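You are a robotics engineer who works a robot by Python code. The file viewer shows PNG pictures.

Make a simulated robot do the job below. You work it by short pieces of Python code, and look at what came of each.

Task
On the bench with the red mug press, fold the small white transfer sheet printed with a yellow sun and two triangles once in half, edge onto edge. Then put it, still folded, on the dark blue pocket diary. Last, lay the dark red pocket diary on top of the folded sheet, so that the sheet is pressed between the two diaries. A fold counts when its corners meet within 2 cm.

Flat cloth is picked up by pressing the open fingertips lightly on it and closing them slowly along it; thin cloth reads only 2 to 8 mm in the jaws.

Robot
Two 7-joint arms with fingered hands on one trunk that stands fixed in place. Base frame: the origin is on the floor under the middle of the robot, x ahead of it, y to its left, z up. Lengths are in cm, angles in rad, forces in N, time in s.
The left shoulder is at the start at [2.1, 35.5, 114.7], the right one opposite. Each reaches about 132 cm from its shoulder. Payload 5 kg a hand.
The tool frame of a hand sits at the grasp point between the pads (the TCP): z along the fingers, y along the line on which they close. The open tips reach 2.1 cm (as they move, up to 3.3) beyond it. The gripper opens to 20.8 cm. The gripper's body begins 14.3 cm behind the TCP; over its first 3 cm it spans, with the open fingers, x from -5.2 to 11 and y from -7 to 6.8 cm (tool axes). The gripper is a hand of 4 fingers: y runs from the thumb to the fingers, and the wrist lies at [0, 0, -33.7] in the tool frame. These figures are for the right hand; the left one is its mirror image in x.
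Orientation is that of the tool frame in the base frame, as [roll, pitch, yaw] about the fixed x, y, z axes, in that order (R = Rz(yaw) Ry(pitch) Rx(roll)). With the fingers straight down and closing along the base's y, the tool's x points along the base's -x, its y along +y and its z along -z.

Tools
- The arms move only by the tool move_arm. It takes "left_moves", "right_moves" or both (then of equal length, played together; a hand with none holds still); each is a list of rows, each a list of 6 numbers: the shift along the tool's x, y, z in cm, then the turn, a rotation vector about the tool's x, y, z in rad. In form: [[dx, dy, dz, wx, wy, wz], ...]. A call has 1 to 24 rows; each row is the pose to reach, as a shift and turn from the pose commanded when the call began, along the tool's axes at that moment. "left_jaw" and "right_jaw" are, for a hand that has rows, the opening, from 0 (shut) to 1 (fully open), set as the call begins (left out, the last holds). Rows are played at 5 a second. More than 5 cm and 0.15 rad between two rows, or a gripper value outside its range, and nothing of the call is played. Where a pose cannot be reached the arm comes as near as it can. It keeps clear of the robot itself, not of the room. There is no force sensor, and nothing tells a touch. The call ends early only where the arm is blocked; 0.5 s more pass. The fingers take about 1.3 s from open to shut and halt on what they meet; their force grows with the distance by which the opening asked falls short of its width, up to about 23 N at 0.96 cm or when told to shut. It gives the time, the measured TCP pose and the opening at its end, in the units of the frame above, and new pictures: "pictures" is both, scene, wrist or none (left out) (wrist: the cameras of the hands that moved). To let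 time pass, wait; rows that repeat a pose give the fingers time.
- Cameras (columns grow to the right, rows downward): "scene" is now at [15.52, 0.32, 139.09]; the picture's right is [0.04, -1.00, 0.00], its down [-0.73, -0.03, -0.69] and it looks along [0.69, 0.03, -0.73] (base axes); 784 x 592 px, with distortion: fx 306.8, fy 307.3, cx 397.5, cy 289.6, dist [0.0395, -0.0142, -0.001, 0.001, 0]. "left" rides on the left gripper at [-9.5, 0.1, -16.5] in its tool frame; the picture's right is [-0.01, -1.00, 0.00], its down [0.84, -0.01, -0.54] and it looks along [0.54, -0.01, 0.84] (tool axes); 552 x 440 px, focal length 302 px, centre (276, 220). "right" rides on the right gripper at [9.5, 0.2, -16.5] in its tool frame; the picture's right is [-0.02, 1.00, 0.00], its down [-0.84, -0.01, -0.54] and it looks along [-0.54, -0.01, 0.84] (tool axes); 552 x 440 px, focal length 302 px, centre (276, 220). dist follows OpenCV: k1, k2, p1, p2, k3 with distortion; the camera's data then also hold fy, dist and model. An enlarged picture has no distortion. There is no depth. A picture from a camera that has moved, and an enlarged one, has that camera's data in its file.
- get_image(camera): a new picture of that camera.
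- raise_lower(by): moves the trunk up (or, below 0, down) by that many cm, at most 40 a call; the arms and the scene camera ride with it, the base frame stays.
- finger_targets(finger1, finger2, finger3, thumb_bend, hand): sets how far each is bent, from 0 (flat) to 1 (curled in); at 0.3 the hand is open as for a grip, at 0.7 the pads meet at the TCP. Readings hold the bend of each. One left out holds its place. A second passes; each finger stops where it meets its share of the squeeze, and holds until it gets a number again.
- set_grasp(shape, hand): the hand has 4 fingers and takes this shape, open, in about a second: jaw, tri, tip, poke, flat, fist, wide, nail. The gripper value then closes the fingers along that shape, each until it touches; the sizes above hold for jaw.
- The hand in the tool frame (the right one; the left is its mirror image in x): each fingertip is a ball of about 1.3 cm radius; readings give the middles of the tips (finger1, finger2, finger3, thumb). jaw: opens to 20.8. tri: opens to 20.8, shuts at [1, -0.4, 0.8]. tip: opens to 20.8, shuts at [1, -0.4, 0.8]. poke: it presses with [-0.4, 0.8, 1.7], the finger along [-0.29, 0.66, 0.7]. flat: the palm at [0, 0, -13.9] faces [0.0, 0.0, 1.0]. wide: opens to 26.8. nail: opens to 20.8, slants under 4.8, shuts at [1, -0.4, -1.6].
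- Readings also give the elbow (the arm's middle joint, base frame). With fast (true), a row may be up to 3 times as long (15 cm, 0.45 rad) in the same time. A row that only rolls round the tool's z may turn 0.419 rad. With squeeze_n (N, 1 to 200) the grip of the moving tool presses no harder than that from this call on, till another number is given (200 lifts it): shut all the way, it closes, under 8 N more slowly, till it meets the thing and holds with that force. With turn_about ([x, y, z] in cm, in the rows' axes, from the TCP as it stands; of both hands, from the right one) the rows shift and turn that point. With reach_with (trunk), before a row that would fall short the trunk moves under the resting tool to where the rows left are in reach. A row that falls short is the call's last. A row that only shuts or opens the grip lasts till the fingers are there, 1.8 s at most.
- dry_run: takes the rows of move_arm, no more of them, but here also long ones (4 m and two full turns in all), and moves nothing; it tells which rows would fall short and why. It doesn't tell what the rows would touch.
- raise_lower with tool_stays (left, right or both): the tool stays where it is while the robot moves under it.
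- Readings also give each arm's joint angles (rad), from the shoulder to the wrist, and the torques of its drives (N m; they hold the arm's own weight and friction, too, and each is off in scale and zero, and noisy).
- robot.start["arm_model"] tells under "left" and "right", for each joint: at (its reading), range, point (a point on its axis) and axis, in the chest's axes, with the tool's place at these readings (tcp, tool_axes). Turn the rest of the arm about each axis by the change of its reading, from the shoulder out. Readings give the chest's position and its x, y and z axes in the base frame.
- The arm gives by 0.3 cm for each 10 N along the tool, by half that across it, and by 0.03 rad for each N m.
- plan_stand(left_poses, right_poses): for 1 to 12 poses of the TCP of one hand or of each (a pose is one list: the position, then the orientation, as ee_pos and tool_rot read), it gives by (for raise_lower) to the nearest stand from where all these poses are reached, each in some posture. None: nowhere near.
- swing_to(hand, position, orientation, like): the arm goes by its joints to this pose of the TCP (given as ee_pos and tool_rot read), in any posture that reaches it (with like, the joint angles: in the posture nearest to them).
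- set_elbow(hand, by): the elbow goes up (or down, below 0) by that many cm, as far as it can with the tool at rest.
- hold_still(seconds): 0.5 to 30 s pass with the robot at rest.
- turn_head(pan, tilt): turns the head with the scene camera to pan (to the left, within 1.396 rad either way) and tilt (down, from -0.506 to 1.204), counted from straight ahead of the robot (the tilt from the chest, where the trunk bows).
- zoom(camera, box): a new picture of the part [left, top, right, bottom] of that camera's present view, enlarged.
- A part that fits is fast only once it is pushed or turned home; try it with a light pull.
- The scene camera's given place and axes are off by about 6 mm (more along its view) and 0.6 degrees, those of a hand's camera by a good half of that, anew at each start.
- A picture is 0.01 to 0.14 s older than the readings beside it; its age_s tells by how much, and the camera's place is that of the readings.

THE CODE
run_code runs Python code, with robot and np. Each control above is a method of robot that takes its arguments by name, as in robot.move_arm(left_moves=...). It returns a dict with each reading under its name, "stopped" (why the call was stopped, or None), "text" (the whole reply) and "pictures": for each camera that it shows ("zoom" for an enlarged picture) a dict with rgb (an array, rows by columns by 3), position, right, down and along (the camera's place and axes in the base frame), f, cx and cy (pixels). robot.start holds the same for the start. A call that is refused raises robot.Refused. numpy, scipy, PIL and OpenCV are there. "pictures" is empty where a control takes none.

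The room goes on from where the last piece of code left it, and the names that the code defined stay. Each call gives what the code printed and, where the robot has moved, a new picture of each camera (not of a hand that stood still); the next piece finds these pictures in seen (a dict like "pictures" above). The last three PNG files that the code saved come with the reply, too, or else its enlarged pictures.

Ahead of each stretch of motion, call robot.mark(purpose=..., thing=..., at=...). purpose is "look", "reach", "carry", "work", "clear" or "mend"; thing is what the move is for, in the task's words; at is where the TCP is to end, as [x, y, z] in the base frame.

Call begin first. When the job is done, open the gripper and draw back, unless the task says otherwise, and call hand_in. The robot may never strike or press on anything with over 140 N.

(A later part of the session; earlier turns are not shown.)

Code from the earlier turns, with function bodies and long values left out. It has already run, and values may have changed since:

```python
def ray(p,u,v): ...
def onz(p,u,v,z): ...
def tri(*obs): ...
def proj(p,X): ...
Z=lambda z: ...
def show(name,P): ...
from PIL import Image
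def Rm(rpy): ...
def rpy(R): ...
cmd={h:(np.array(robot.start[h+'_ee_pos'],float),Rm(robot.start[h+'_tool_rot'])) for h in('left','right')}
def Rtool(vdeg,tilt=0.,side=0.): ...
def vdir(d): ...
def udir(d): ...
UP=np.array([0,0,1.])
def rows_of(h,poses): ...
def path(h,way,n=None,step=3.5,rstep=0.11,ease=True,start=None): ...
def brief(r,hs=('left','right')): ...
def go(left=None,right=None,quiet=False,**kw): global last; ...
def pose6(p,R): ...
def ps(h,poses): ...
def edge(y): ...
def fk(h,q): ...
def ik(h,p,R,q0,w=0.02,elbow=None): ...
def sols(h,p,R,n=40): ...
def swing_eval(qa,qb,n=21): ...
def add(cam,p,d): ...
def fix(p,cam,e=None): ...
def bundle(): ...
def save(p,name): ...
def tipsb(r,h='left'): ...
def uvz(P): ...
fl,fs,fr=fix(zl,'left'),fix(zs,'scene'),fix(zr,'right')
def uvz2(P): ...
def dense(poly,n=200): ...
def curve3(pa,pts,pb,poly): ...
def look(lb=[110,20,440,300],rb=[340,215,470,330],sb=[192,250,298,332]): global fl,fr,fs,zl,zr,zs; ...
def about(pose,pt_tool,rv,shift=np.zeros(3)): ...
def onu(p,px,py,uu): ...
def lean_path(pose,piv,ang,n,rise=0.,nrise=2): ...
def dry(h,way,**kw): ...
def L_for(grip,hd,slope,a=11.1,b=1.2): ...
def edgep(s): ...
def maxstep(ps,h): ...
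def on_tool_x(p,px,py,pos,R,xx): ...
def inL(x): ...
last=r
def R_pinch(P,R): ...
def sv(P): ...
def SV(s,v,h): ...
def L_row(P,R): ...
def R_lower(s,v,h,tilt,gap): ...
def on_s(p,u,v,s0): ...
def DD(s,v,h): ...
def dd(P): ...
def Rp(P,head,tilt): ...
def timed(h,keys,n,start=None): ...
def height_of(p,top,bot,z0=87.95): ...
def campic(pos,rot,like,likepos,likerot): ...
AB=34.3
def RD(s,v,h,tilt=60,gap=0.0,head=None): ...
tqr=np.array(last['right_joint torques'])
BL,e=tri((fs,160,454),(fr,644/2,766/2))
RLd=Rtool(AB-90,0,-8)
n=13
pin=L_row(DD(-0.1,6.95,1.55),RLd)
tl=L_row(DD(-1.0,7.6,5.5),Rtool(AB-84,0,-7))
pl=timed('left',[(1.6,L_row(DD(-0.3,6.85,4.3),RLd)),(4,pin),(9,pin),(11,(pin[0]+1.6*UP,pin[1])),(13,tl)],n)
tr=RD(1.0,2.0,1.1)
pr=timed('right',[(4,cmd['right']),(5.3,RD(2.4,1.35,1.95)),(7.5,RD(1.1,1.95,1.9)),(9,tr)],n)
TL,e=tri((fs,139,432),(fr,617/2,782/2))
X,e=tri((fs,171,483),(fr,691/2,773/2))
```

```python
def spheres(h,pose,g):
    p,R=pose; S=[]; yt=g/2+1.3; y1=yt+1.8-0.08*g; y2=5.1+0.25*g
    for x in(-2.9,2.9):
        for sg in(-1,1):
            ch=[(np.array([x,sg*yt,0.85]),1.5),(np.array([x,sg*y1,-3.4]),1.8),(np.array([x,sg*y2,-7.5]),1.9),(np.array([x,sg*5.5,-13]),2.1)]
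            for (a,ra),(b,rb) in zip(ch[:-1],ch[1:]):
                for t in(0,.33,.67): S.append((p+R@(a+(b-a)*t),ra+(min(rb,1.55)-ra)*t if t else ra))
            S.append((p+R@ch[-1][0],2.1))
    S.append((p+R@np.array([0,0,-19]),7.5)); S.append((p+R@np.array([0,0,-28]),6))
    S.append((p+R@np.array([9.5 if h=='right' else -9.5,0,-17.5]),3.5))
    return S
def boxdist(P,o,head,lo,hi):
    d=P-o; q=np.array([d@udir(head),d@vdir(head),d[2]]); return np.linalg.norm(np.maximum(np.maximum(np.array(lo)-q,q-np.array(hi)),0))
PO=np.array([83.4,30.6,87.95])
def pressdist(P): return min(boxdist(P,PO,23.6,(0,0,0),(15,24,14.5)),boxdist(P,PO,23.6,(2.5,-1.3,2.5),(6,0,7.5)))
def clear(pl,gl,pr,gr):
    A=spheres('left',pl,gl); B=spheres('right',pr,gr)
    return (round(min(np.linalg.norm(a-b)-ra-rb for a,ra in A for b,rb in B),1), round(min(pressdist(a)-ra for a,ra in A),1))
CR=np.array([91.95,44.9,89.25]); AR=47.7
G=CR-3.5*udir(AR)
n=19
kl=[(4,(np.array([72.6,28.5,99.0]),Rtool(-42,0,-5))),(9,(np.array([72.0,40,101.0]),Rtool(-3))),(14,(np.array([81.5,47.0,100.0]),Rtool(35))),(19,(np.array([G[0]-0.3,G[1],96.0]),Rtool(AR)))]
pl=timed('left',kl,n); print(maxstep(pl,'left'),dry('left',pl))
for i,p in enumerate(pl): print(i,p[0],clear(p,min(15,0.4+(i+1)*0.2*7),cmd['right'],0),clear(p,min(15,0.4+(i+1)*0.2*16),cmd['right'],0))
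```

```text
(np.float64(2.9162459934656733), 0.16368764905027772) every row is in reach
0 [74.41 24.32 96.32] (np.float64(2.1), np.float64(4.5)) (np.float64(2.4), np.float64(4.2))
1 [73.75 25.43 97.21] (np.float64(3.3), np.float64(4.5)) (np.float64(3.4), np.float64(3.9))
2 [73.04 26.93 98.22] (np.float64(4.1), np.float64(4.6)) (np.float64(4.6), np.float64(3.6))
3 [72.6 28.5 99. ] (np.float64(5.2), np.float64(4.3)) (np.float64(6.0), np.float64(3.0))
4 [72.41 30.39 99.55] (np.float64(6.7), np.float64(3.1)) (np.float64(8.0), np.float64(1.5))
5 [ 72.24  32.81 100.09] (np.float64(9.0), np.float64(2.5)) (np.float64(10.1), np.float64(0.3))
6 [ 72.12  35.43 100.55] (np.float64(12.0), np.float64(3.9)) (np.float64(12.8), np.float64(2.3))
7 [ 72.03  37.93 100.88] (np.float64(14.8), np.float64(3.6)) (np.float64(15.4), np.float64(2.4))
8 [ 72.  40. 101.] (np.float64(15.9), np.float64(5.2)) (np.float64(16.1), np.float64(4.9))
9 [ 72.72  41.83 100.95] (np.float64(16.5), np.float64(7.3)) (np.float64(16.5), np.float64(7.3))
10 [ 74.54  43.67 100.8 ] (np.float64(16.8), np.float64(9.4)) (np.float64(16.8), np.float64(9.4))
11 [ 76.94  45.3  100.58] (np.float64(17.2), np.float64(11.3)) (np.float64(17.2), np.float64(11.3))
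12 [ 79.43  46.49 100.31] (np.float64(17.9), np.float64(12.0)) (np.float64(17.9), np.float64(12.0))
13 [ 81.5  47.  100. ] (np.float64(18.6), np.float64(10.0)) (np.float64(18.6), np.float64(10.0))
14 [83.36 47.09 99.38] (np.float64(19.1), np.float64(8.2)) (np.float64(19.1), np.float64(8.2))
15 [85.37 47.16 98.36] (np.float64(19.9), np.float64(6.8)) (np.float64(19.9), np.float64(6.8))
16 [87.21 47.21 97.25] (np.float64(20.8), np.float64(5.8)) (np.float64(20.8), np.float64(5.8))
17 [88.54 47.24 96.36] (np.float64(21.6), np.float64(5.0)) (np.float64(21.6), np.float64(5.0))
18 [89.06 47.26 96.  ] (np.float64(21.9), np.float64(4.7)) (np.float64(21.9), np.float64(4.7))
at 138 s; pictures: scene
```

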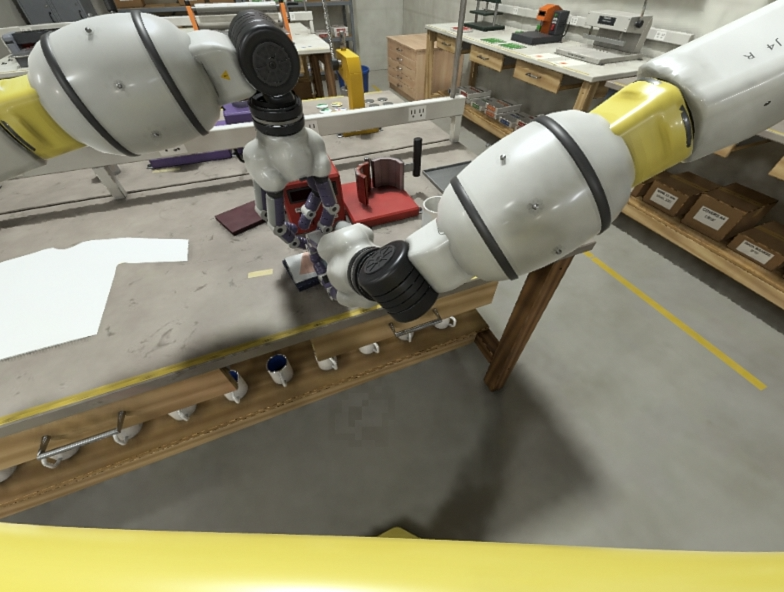

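```python
n=21
kl=[(4.5,(np.array([70.8,29.0,99.5]),Rtool(-38,0,-5))),(10,(np.array([69.5,40.5,102.0]),Rtool(-1))),(15.5,(np.array([80.5,47.5,100.5]),Rtool(36))),(21,(np.array([G[0]-0.3,G[1],96.0]),Rtool(AR)))]
pl=timed('left',kl,n); print(maxstep(pl,'left'),dry('left',pl))
cl=np.array([clear(p,min(15,0.4+(i+1)*0.2*16),cmd['right'],0) for i,p in enumerate(pl)]); print(cl.min(0))
assert cl.min()>1.9 and maxstep(pl,'left')[1]<0.15
robot.mark(purpose='reach',thing='dark red pocket diary',at=pl[-1][0].tolist())
r=go(left=pl,left_jaw=14.5/20.8)
zz=Z(robot.zoom(camera='scene',box=[200,160,340,266])); save(zz,'c.png'); fz=fix(zz,'scene')
fl1=fix(robot.get_image(camera='left')['pictures']['left'],'left'); Image.fromarray(fl1['rgb']).resize((1104,880),Image.LANCZOS).save('b.png')
print(last['chest position'])
```

```text
(np.float64(2.9517219221855746), 0.1365291530612637) every row is in reach
[2.3 2.4]
t 142.1 stopped None
left pos [88.84 47.55 95.97] err [-0.22  0.29 -0.03] rerr [-5. -6. -1.] open 14.29 bend [0.42, 0.42, 0.42, 0.43]
  tips [[-2.95, 8.42, 0.94], [2.87, 8.57, 0.88], [2.87, -8.53, 0.92], [-3.04, -8.57, 0.83]] 
  tips base [[80.99, 43.3, 95.09], [85.2, 39.28, 95.11], [96.69, 51.94, 94.99], [92.34, 55.94, 95.12]]
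  q [1.765, 0.625, -1.613, 1.025, -1.471, 1.716, 1.237] tq [78.48, -5.71, 26.04, -0.23, -0.31, 0.43, -0.07] elbow [44.82, 62.18, 122.83]
[0.07, -0.03, 114.82]
at 142 s; pictures: scene, left, c.png, b.png
```

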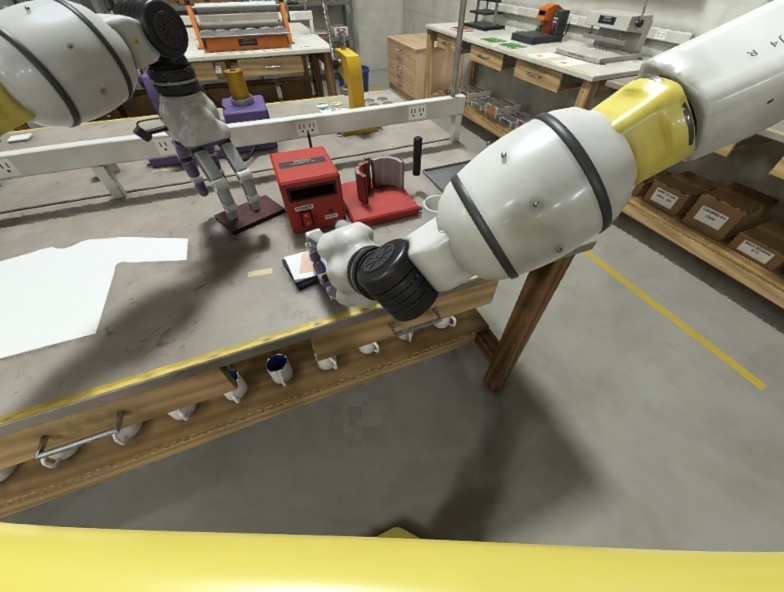

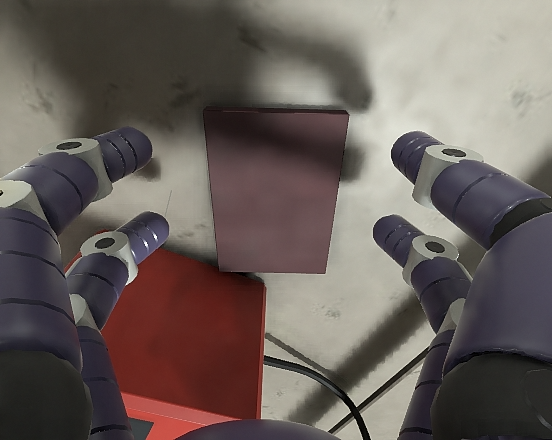

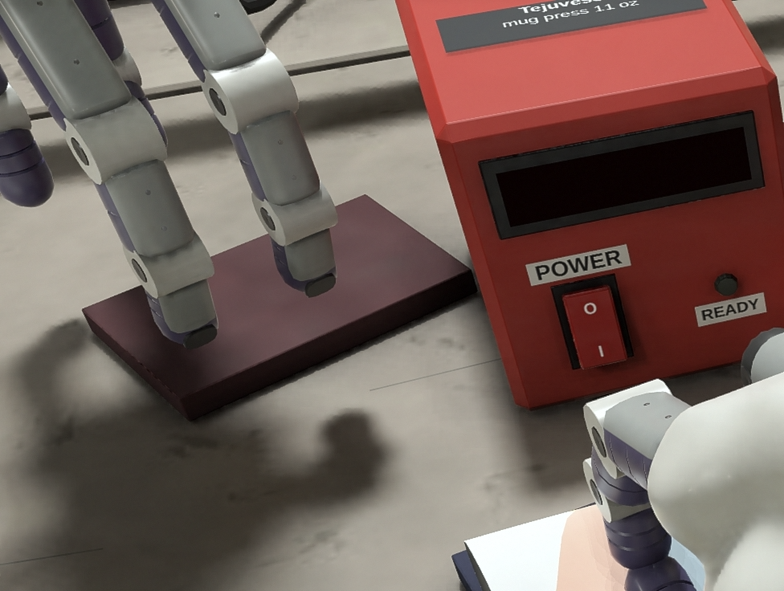

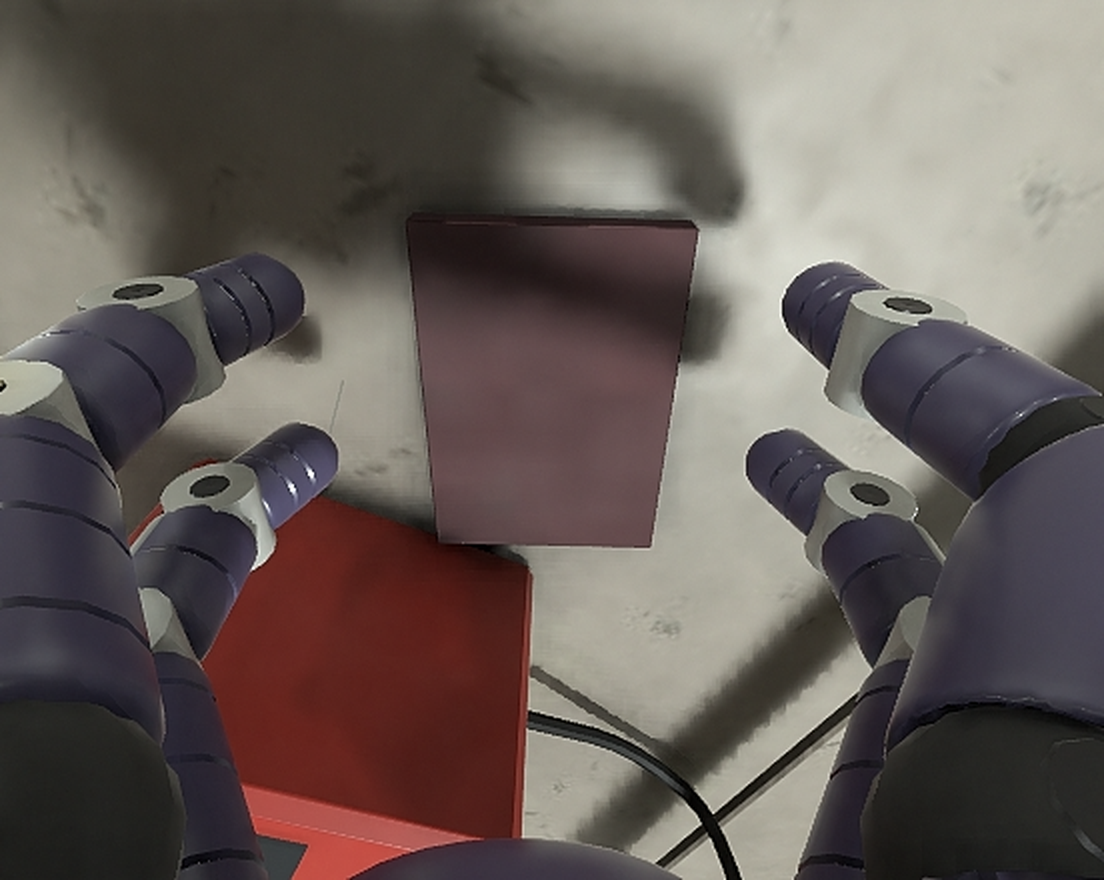

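```python
cs={'NL':((407,222),(181,398)),'FL':((698,228),(82,309)),'FR':((652,547),(365,194)),'NR':((439,542),(471,270))}
P={}
for k,(a,b) in cs.items():
    X,e=tri((fl1,a[0]/2,a[1]/2),(fz,*b)); P[k]=X; print(k,X,e,onz(fl1,a[0]/2,a[1]/2,89.25),onz(fz,*b,89.25))
C=np.mean(list(P.values()),0); print(C)
for a,b in(('NL','FL'),('NR','FR'),('NL','NR'),('FL','FR')):
    d=P[b]-P[a]; print(a,b,np.linalg.norm(d),np.degrees(np.arctan2(d[1],d[0])))
Rl=Rm(last['left_tool_rot']); pl_=np.array(last['left_ee_pos'])
print('in tool',{k:np.round(Rl.T@(v-pl_),2).tolist() for k,v in P.items()})
print('thick',height_of(fz,(181,398),(190,420)))
```

```text
NL [82.56 46.12 89.23] [0.02, 0.02] [82.55 46.15 89.25] [82.56 46.09 89.25]
FL [89.95 54.17 89.22] [0.01, 0.01] [89.93 54.17 89.25] [89.91 54.13 89.25]
FR [101.66  43.37  89.25] [0.02, 0.02] [101.68  43.36  89.25] [101.61  43.37  89.25]
NR [94.17 35.34 89.24] [0.0, 0.0] [94.16 35.35 89.25] [94.14 35.33 89.25]
[92.08 44.75 89.23]
NL FL 10.915896387170996 47.45665101113822
NR FR 10.982787152892294 47.00545626552243
NL NR 15.83985528511772 -42.89884379221986
FL FR 15.926090795142766 -42.65748887491568
in tool {'NL': [-3.65, 5.24, 6.79], 'FL': [-3.59, -5.67, 6.75], 'FR': [12.34, -5.55, 6.62], 'NR': [12.19, 5.43, 6.68]}
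thick 1.2765705479125558
at 142 s; pictures: none, as the robot has not moved
```

```python
CR=np.array([92.08,44.75,89.24]); AR=47.25
G=CR-3.4*udir(AR); RG=Rtool(AR)
tq0=np.array(last['left_joint torques'])
tg=(np.array([G[0]+0.1,G[1]-0.15,90.3]),RG)
pl=timed('left',[(3,(np.array([G[0]+0.05,G[1]-0.1,92.6]),RG)),(6,tg)],6)
robot.mark(purpose='reach',thing='dark red pocket diary',at=tg[0].tolist())
r=go(left=pl,left_jaw=13.2/20.8)
print(np.array(last['left_joint torques'])-tq0,last['chest position'])
zz=Z(robot.zoom(camera='scene',box=[205,180,305,255])); save(zz,'c.png'); fz=fix(zz,'scene')
fl1=fix(robot.get_image(camera='left')['pictures']['left'],'left'); Image.fromarray(fl1['rgb']).resize((1104,880),Image.LANCZOS).save('b.png')
```

```text
t 144.1 stopped None
left pos [89.57 46.76 90.31] err [-0.11 -0.15  0.01] rerr [-1. -0.  3.] open 13.09 bend [0.45, 0.45, 0.45, 0.45]
  tips [[-2.86, 7.88, 0.86], [2.9, 7.84, 0.9], [2.9, -7.88, 0.83], [-2.89, -7.9, 0.89]] 
  tips base [[82.11, 42.94, 89.45], [86.36, 39.04, 89.41], [97.06, 50.56, 89.48], [92.83, 54.51, 89.42]]
  q [1.716, 0.625, -1.648, 1.038, -1.475, 1.637, 1.236] tq [73.18, -4.84, 25.61, 1.43, -0.21, 0.55, 0.01] elbow [45.03, 62.19, 120.6]
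[-5.3   0.87 -0.43  1.66  0.1   0.12  0.08] [0.03, 0.0, 114.81]
at 144 s; pictures: scene, left, c.png, b.png
```

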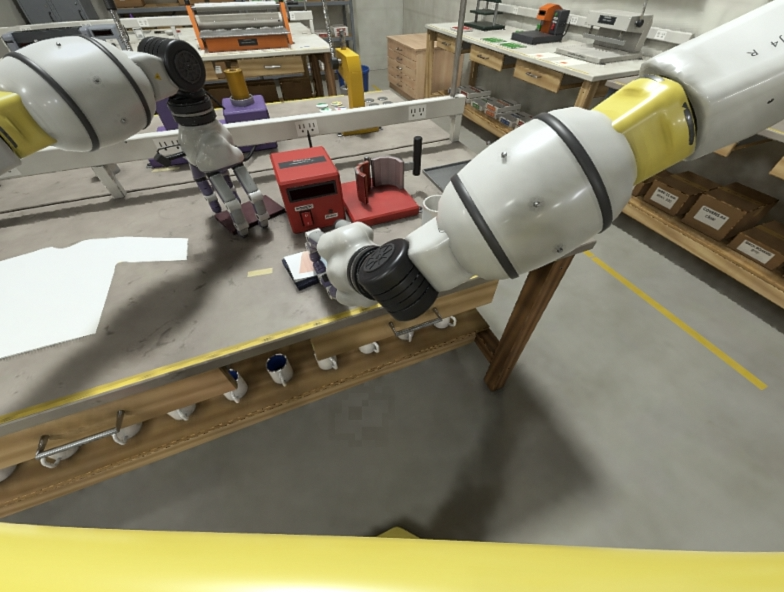

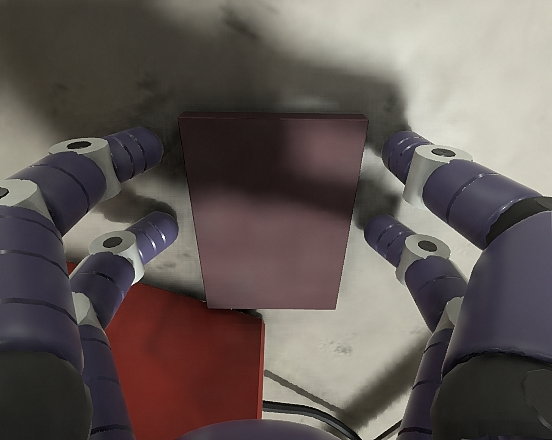

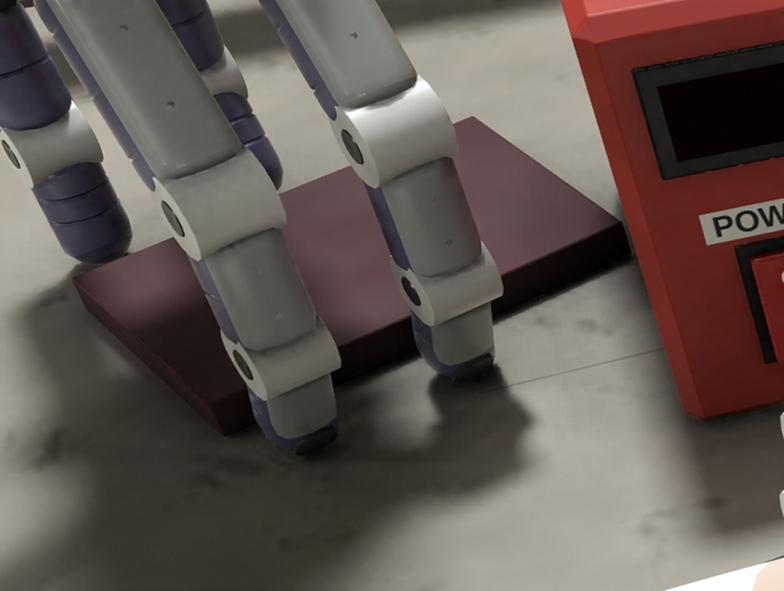

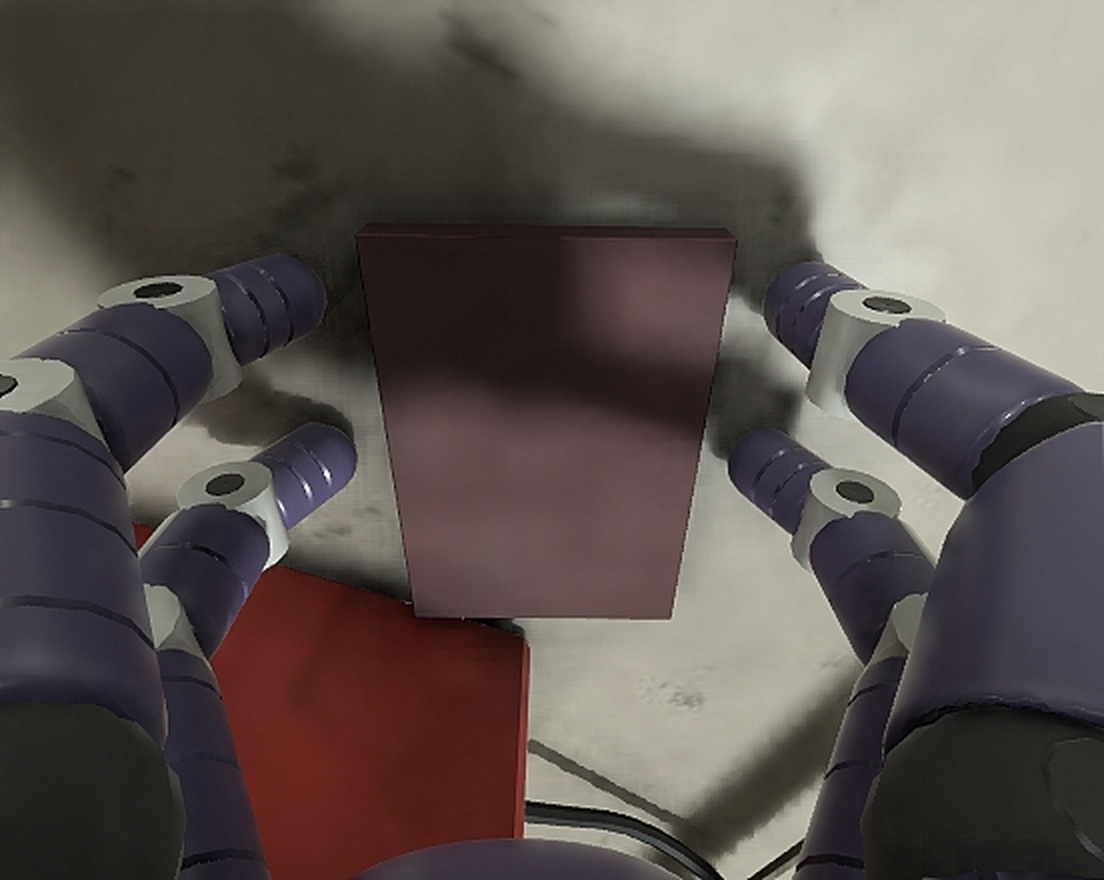

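```python
robot.mark(purpose='reach',thing='dark red pocket diary',at=cmd['left'][0].tolist())
tg=(cmd['left'][0]-0.05*UP,cmd['left'][1])
r=go(left=[tg]*3,left_jaw=0.0,squeeze_n=20)
print(np.array(last['left_joint torques'])-tq0,last['chest position'])
zz=Z(robot.zoom(camera='scene',box=[205,180,305,255])); save(zz,'c.png'); fz=fix(zz,'scene')
fl1=fix(robot.get_image(camera='left')['pictures']['left'],'left'); Image.fromarray(fl1['rgb']).resize((1104,880),Image.LANCZOS).save('b.png')
```

```text
t 146.5 stopped None
left pos [89.58 46.74 90.3 ] err [-0.1  -0.17  0.05] rerr [-1. -0.  3.] open 10.63 bend [0.51, 0.51, 0.49, 0.49]
  tips [[-2.84, 6.1, 0.77], [2.9, 6.21, 0.87], [2.91, -6.7, 0.84], [-2.89, -6.77, 0.85]] 
  tips base [[83.35, 44.21, 89.53], [87.48, 40.22, 89.43], [96.27, 49.67, 89.46], [92.07, 53.67, 89.45]]
  q [1.716, 0.625, -1.646, 1.038, -1.475, 1.635, 1.236] tq [75.31, -5.6, 24.88, 0.4, -0.56, -0.16, -0.16] elbow [45.03, 62.19, 120.6]
[-3.17  0.11 -1.16  0.63 -0.25 -0.59 -0.09] [0.02, 0.0, 114.8]
at 147 s; pictures: scene, left, c.png, b.png
```

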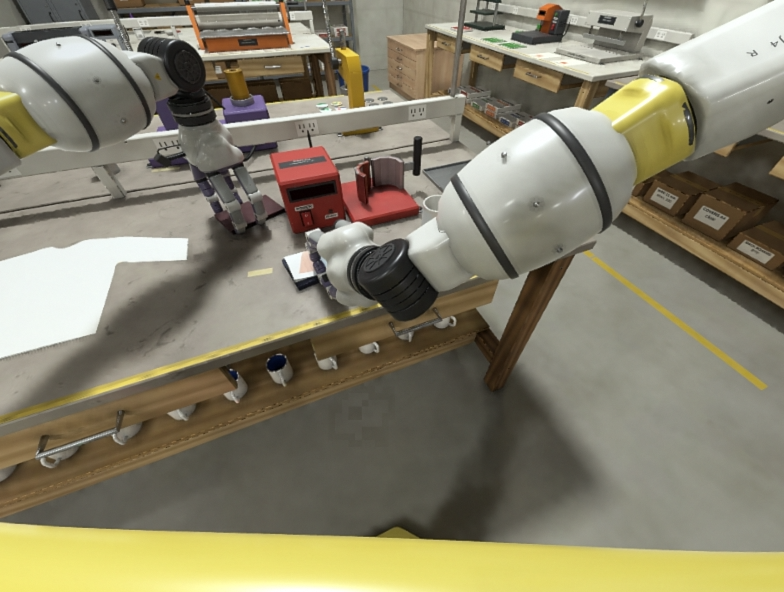

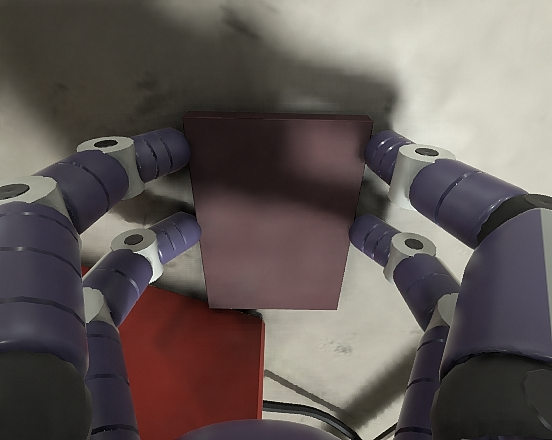

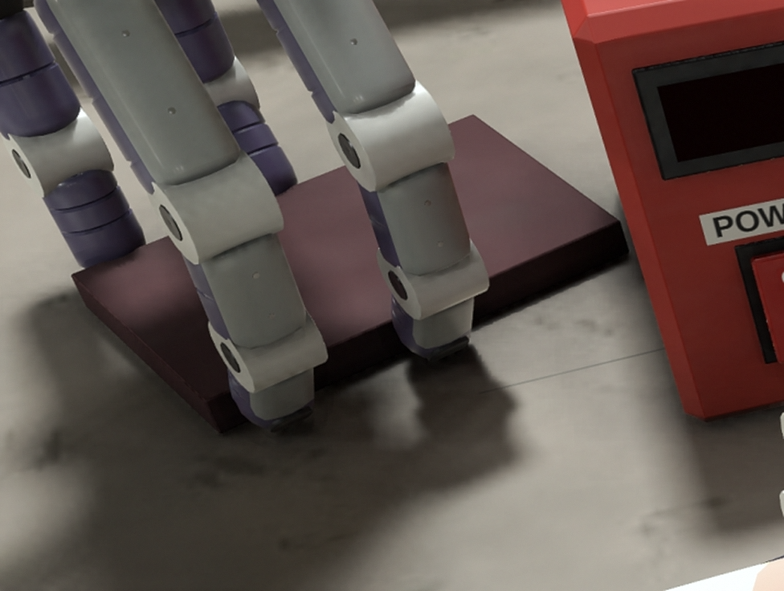

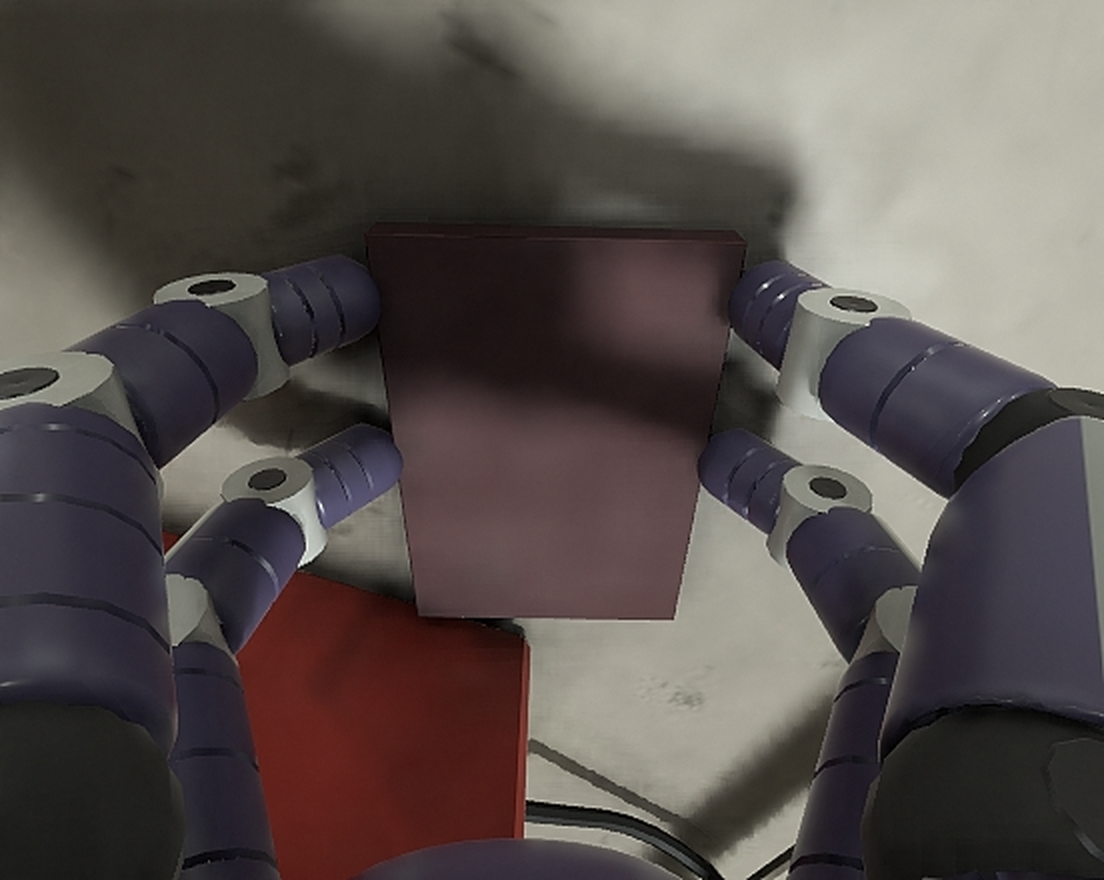

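```python
p0,R0=cmd['left']
pl=timed('left',[(2,(p0+1.0*UP+0.3*vdir(113.6),R0)),(5,(p0+3.6*UP+2.0*vdir(125),R0))],5)
robot.mark(purpose='carry',thing='dark red pocket diary',at=pl[-1][0].tolist())
r=go(left=pl)
print(np.array(last['left_joint torques'])-tq0,last['chest position'])
zz=Z(robot.zoom(camera='scene',box=[195,170,305,253])); save(zz,'c.png'); fz=fix(zz,'scene')
fl1=fix(robot.get_image(camera='left')['pictures']['left'],'left'); Image.fromarray(fl1['rgb']).resize((1104,880),Image.LANCZOS).save('b.png')
```

```text
t 148.0 stopped None
left pos [88.49 48.5  93.83] err [-0.05 -0.05 -0.02] rerr [-1. -2.  3.] open 10.63 bend [0.51, 0.51, 0.49, 0.49]
  tips [[-2.84, 6.1, 0.77], [2.9, 6.21, 0.87], [2.91, -6.7, 0.84], [-2.89, -6.77, 0.85]] 
  tips base [[82.26, 45.97, 93.07], [86.38, 41.98, 92.96], [95.18, 51.43, 92.98], [90.98, 55.43, 92.98]]
  q [1.752, 0.653, -1.635, 1.058, -1.468, 1.681, 1.227] tq [77.76, -8.13, 27.88, 1.3, -0.18, 0.34, -0.07] elbow [43.93, 63.6, 122.01]
[-0.72 -2.42  1.84  1.53  0.13 -0.09  0.  ] [0.04, 0.02, 114.8]
at 148 s; pictures: scene, left, c.png, b.png
```

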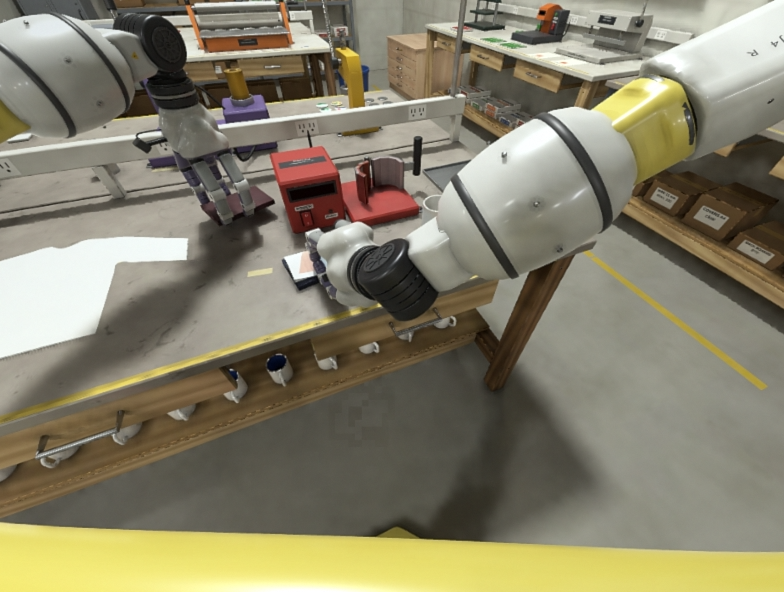

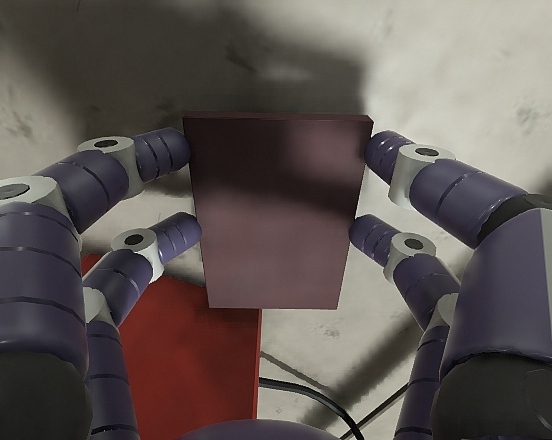

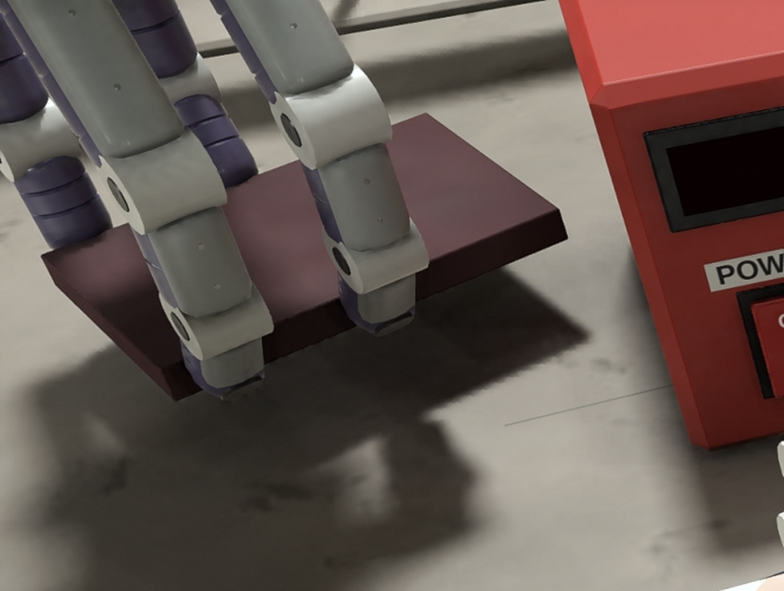

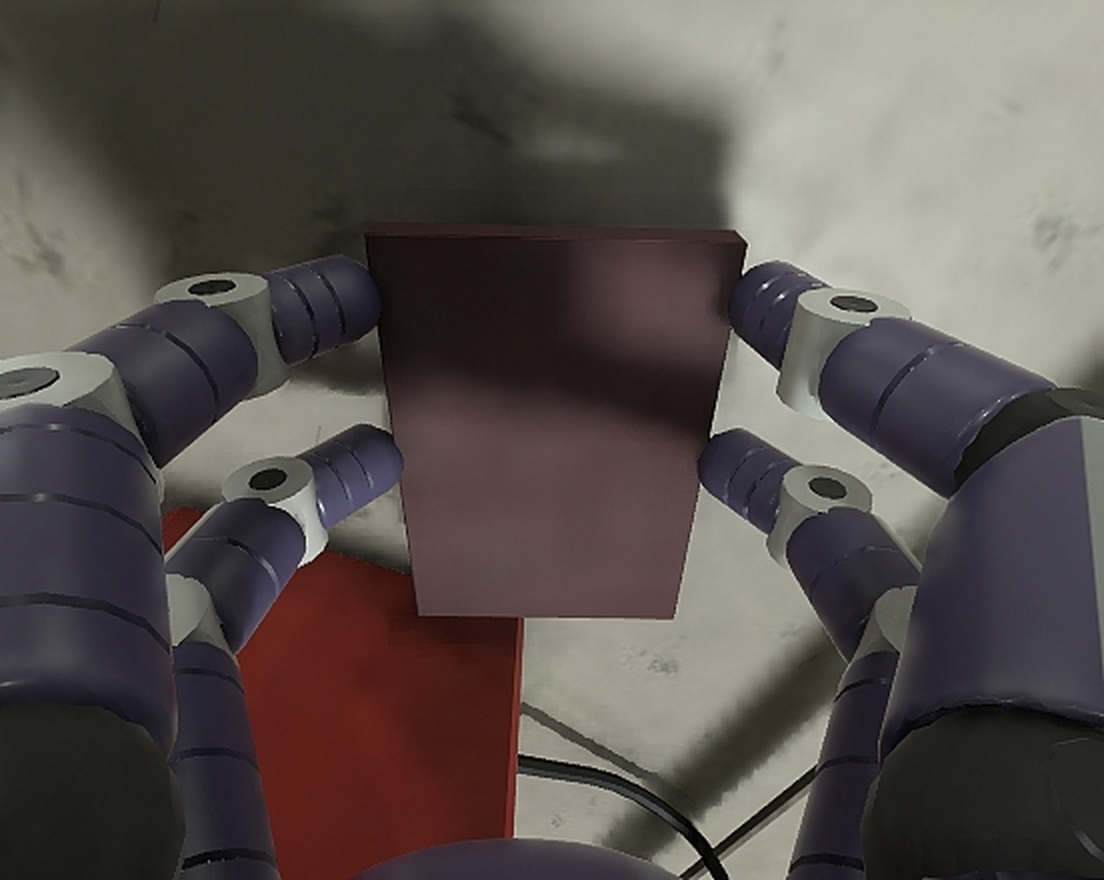

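```python
cs={'NL':((366,236),(164,369)),'FL':((747,242),(41,255)),'FR':((675,618),(425,113)),'NR':((418,615),(559,208))}
Rl=Rm(last['left_tool_rot']); pl_=np.array(last['left_ee_pos']); T={}
for k,(a,b) in cs.items():
    X,e=tri((fl1,a[0]/2,a[1]/2),(fz,*b)); T[k]=Rl.T@(X-pl_); print(k,T[k],e)
TC=np.mean(list(T.values()),0); print(TC, np.degrees(np.arctan2((T['NR']+T['FR']-T['NL']-T['FL'])[1],(T['NR']+T['FR']-T['NL']-T['FL'])[0])))
X,e=tri((fl1,180/2,508/2),(fz,700,450)); print('press corner',X,dd(X),e,onz(fz,693,446,87.95),onz(fz,712,451,87.95))
print(dd(PO))
def Lred(s,v,h,head):
    """pose that puts the red diary's underside centre at diary coords (s, 5.5+v, h)"""
    R=Rtool(head); return (DD(s,5.5+v,h)-R@np.array([TC[0],TC[1],2.35]),R)
def redpts(pose):
    p,R=pose; return [p+R@np.array([TC[0]+x,TC[1]+y,z]) for x in np.linspace(-8,8,17) for y in(-5.5,0,5.5) for z in(1.05,2.35)]
def clear2(pl,pr,gr=0.):
    c=clear(pl,10.6,pr,gr); B=spheres('right',pr,gr); Q=redpts(pl)
    return np.round([c[0],c[1],min(np.linalg.norm(q-b)-rb for q in Q for b,rb in B),min(pressdist(q) for q in Q)],1)
rr=(np.array(last['right_ee_pos']),Rm(last['right_tool_rot']))
print(np.array([dd(p) for p in tipsb(last,'right')]))
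for c,v,h in((-4.6,5.2,4.2),(-4.6,5.2,2.5),(-4.6,4.8,0.8),(-5,5.2,4.2),(-4.2,5.0,0.8)):
    print(c,v,h,clear2(Lred(c,v,h,AB),rr))
```

```text
NL [-4.7   5.04  1.09] [0.02, 0.02]
FL [-4.69 -5.92  1.14] [0.0, 0.0]
FR [11.2  -5.83  1.19] [0.02, 0.02]
NR [11.12  5.2   1.1 ] [0.01, 0.01]
[ 3.23 -0.38  1.13] 0.47199691831809026
press corner [83.49 30.04 88.28] [-1.41 21.09 -0.97] [0.06, 0.06] [84.1  30.57 87.95] [83.81 29.77 87.95]
[-1.93 21.33 -1.3 ]
[[ 4.02  2.08  2.21]
 [-1.68  2.12  2.32]
 [-1.76  3.06  3.88]
 [ 4.05  3.08  3.88]]
-4.6 5.2 4.2 [0.5 2.6 0.5 2.8]
-4.6 5.2 2.5 [0.3 2.5 0.5 2.8]
-4.6 4.8 0.8 [0.1 2.8 1.  3.2]
-5 5.2 4.2 [0.9 2.9 0.5 2.8]
-4.2 5.0 0.8 [-0.2  2.4  1.2  2.9]
at 148 s; pictures: none, as the robot has not moved
```

```python
n=19
HB=AB-0.5
kl=[(6,Lred(-14.3,20.0,4.6,43)),(11.5,Lred(-12.5,9.0,5.0,37)),(16,Lred(-6.6,5.7,4.6,HB)),(19,Lred(-5.0,5.5,4.0,HB))]
pl=timed('left',kl,n); print(maxstep(pl,'left'),dry('left',pl))
cl=np.array([clear2(p,rr) for p in pl]); print(cl.T)
assert cl[:,[1,3]].min()>1.8 and cl[:,[0,2]].min()>0.6
robot.mark(purpose='carry',thing='dark red pocket diary',at=pl[-1][0].tolist())
r=go(left=pl)
print(last['chest position'])
look(lb=[130,60,420,400],rb=[150,60,400,340],sb=[255,215,365,298])
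```

```text
(np.float64(2.609719533167101), 0.020957746633372604) every row is in reach
[[23.4 22.2 20.7 19.  17.5 16.3 15.1 13.6 12.2 10.8  9.5  8.2  6.7  5.1  3.7  2.7  1.9  1.3  1.1]
 [ 6.9  7.2  7.7  8.2  9.2 10.3 11.4 12.6 12.2 11.2 10.1  8.8  7.2  5.8  4.6  3.9  3.3  2.8  2.6]
 [27.2 25.8 23.8 21.5 19.1 17.  14.9 12.5 10.1  7.9  6.   4.6  3.3  2.2  1.5  1.   0.8  0.8  0.8]
 [ 2.2  2.5  2.8  3.2  3.5  3.6  4.5  4.7  4.8  4.5  3.4  2.6  2.6  2.1  2.4  2.7  2.7  2.6  2.6]]
t 152.2 stopped None
left pos [71.06 29.75 95.56] err [ 0.04 -0.04 -0.04] rerr [ 2. -1. -2.] open 0.0 bend [0.71, 0.71, 0.71, 0.71]
  tips [[-2.91, 0.82, 0.85], [2.95, 0.98, 0.78], [2.9, -1.03, 0.94], [-2.85, -1.12, 0.86]] 
  tips base [[68.76, 31.71, 94.71], [71.89, 26.76, 94.78], [73.53, 27.92, 94.62], [70.4, 32.74, 94.7]]
  q [1.784, 0.721, -1.58, 1.691, -1.4, 1.681, 1.571] tq [65.6, -6.27, 31.29, -1.03, -0.37, 0.38, 0.04] elbow [41.86, 66.25, 123.35]
[0.05, -0.03, 114.98]
at 152 s; pictures: scene, left, a.png, b.png, c.png
```

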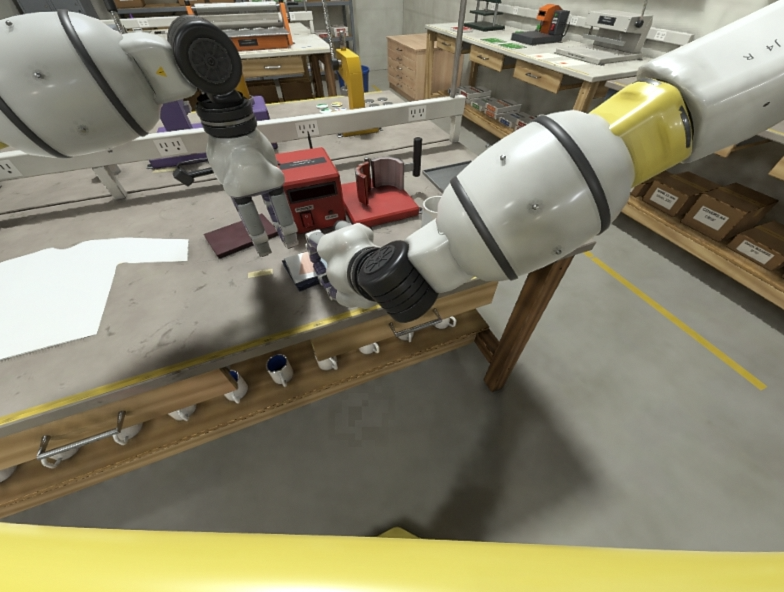

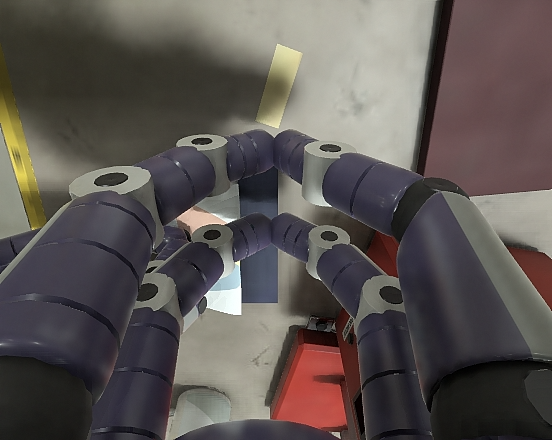

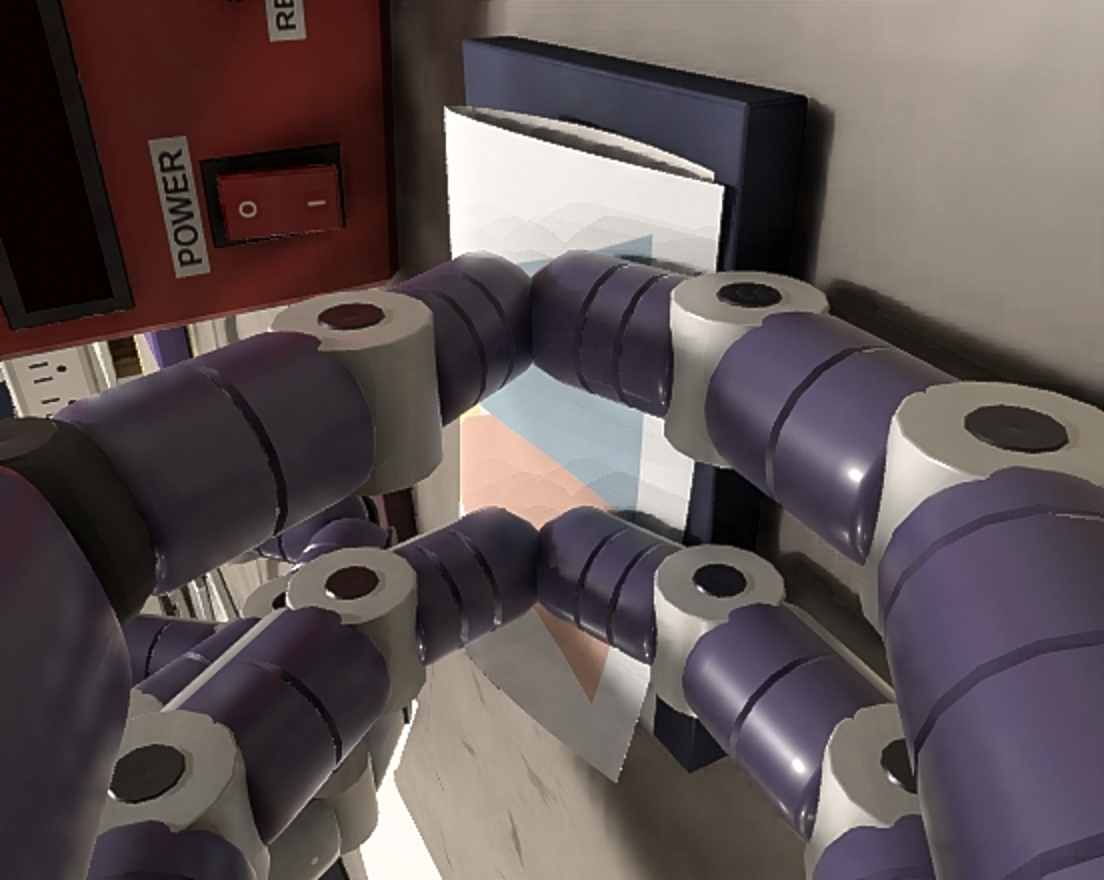

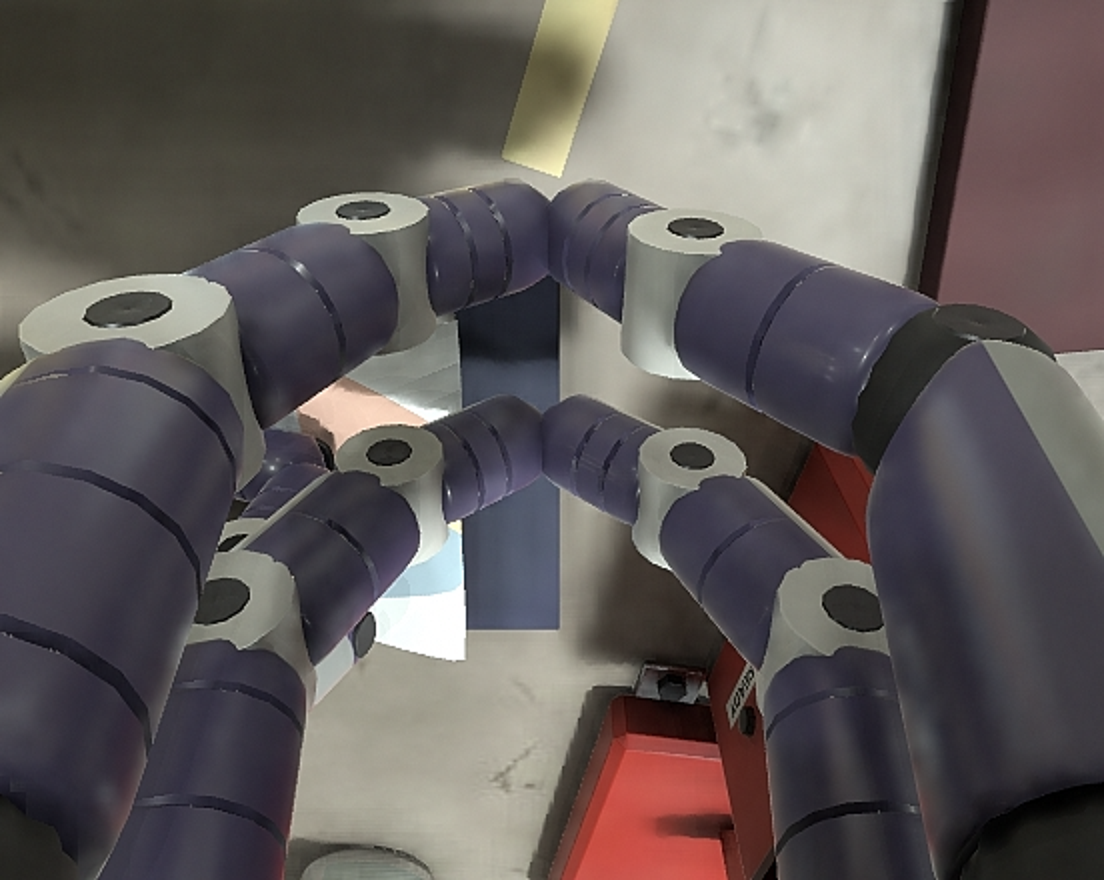

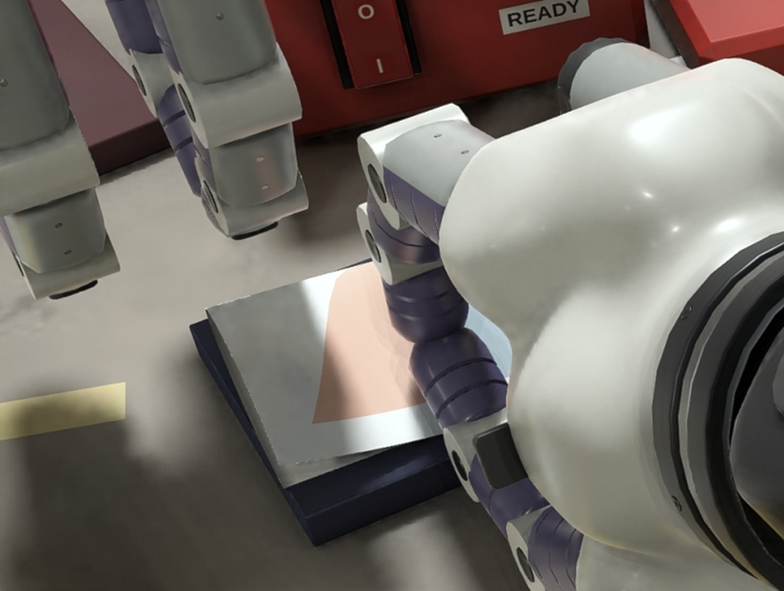

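```python
zz=Z(robot.zoom(camera='scene',box=[195,180,315,271])); save(zz,'c.png'); fz=fix(zz,'scene')
b=Z(robot.zoom(camera='left',box=[300,0,552,300])); print(b['rgb'].shape); fb=fix(b,'left'); Image.fromarray(b['rgb']).resize((b['rgb'].shape[1]*2,b['rgb'].shape[0]*2)).save('b.png')
for i,p in enumerate(pl[:12]):
    c=p[0]+p[1]@np.array([TC[0],TC[1],2.35]); print(i,c,round(np.degrees(np.arctan2(-p[1][1,1],-p[1][0,1])),1))
```

```text
(440, 552, 3)
0 [90.56 46.49 91.66] 47.1
1 [88.97 46.1  92.06] 46.5
2 [86.75 45.51 92.58] 45.8
3 [84.26 44.79 93.13] 44.9
4 [81.85 43.99 93.59] 43.9
5 [79.87 43.17 93.85] 43.0
6 [78.08 42.16 93.97] 42.0
7 [76.13 40.86 94.07] 40.9
8 [74.3  39.37 94.15] 39.7
9 [72.81 37.79 94.21] 38.5
10 [71.94 36.22 94.25] 37.5
11 [71.8  34.71 94.24] 36.6
at 152 s; pictures: c.png, b.png
```

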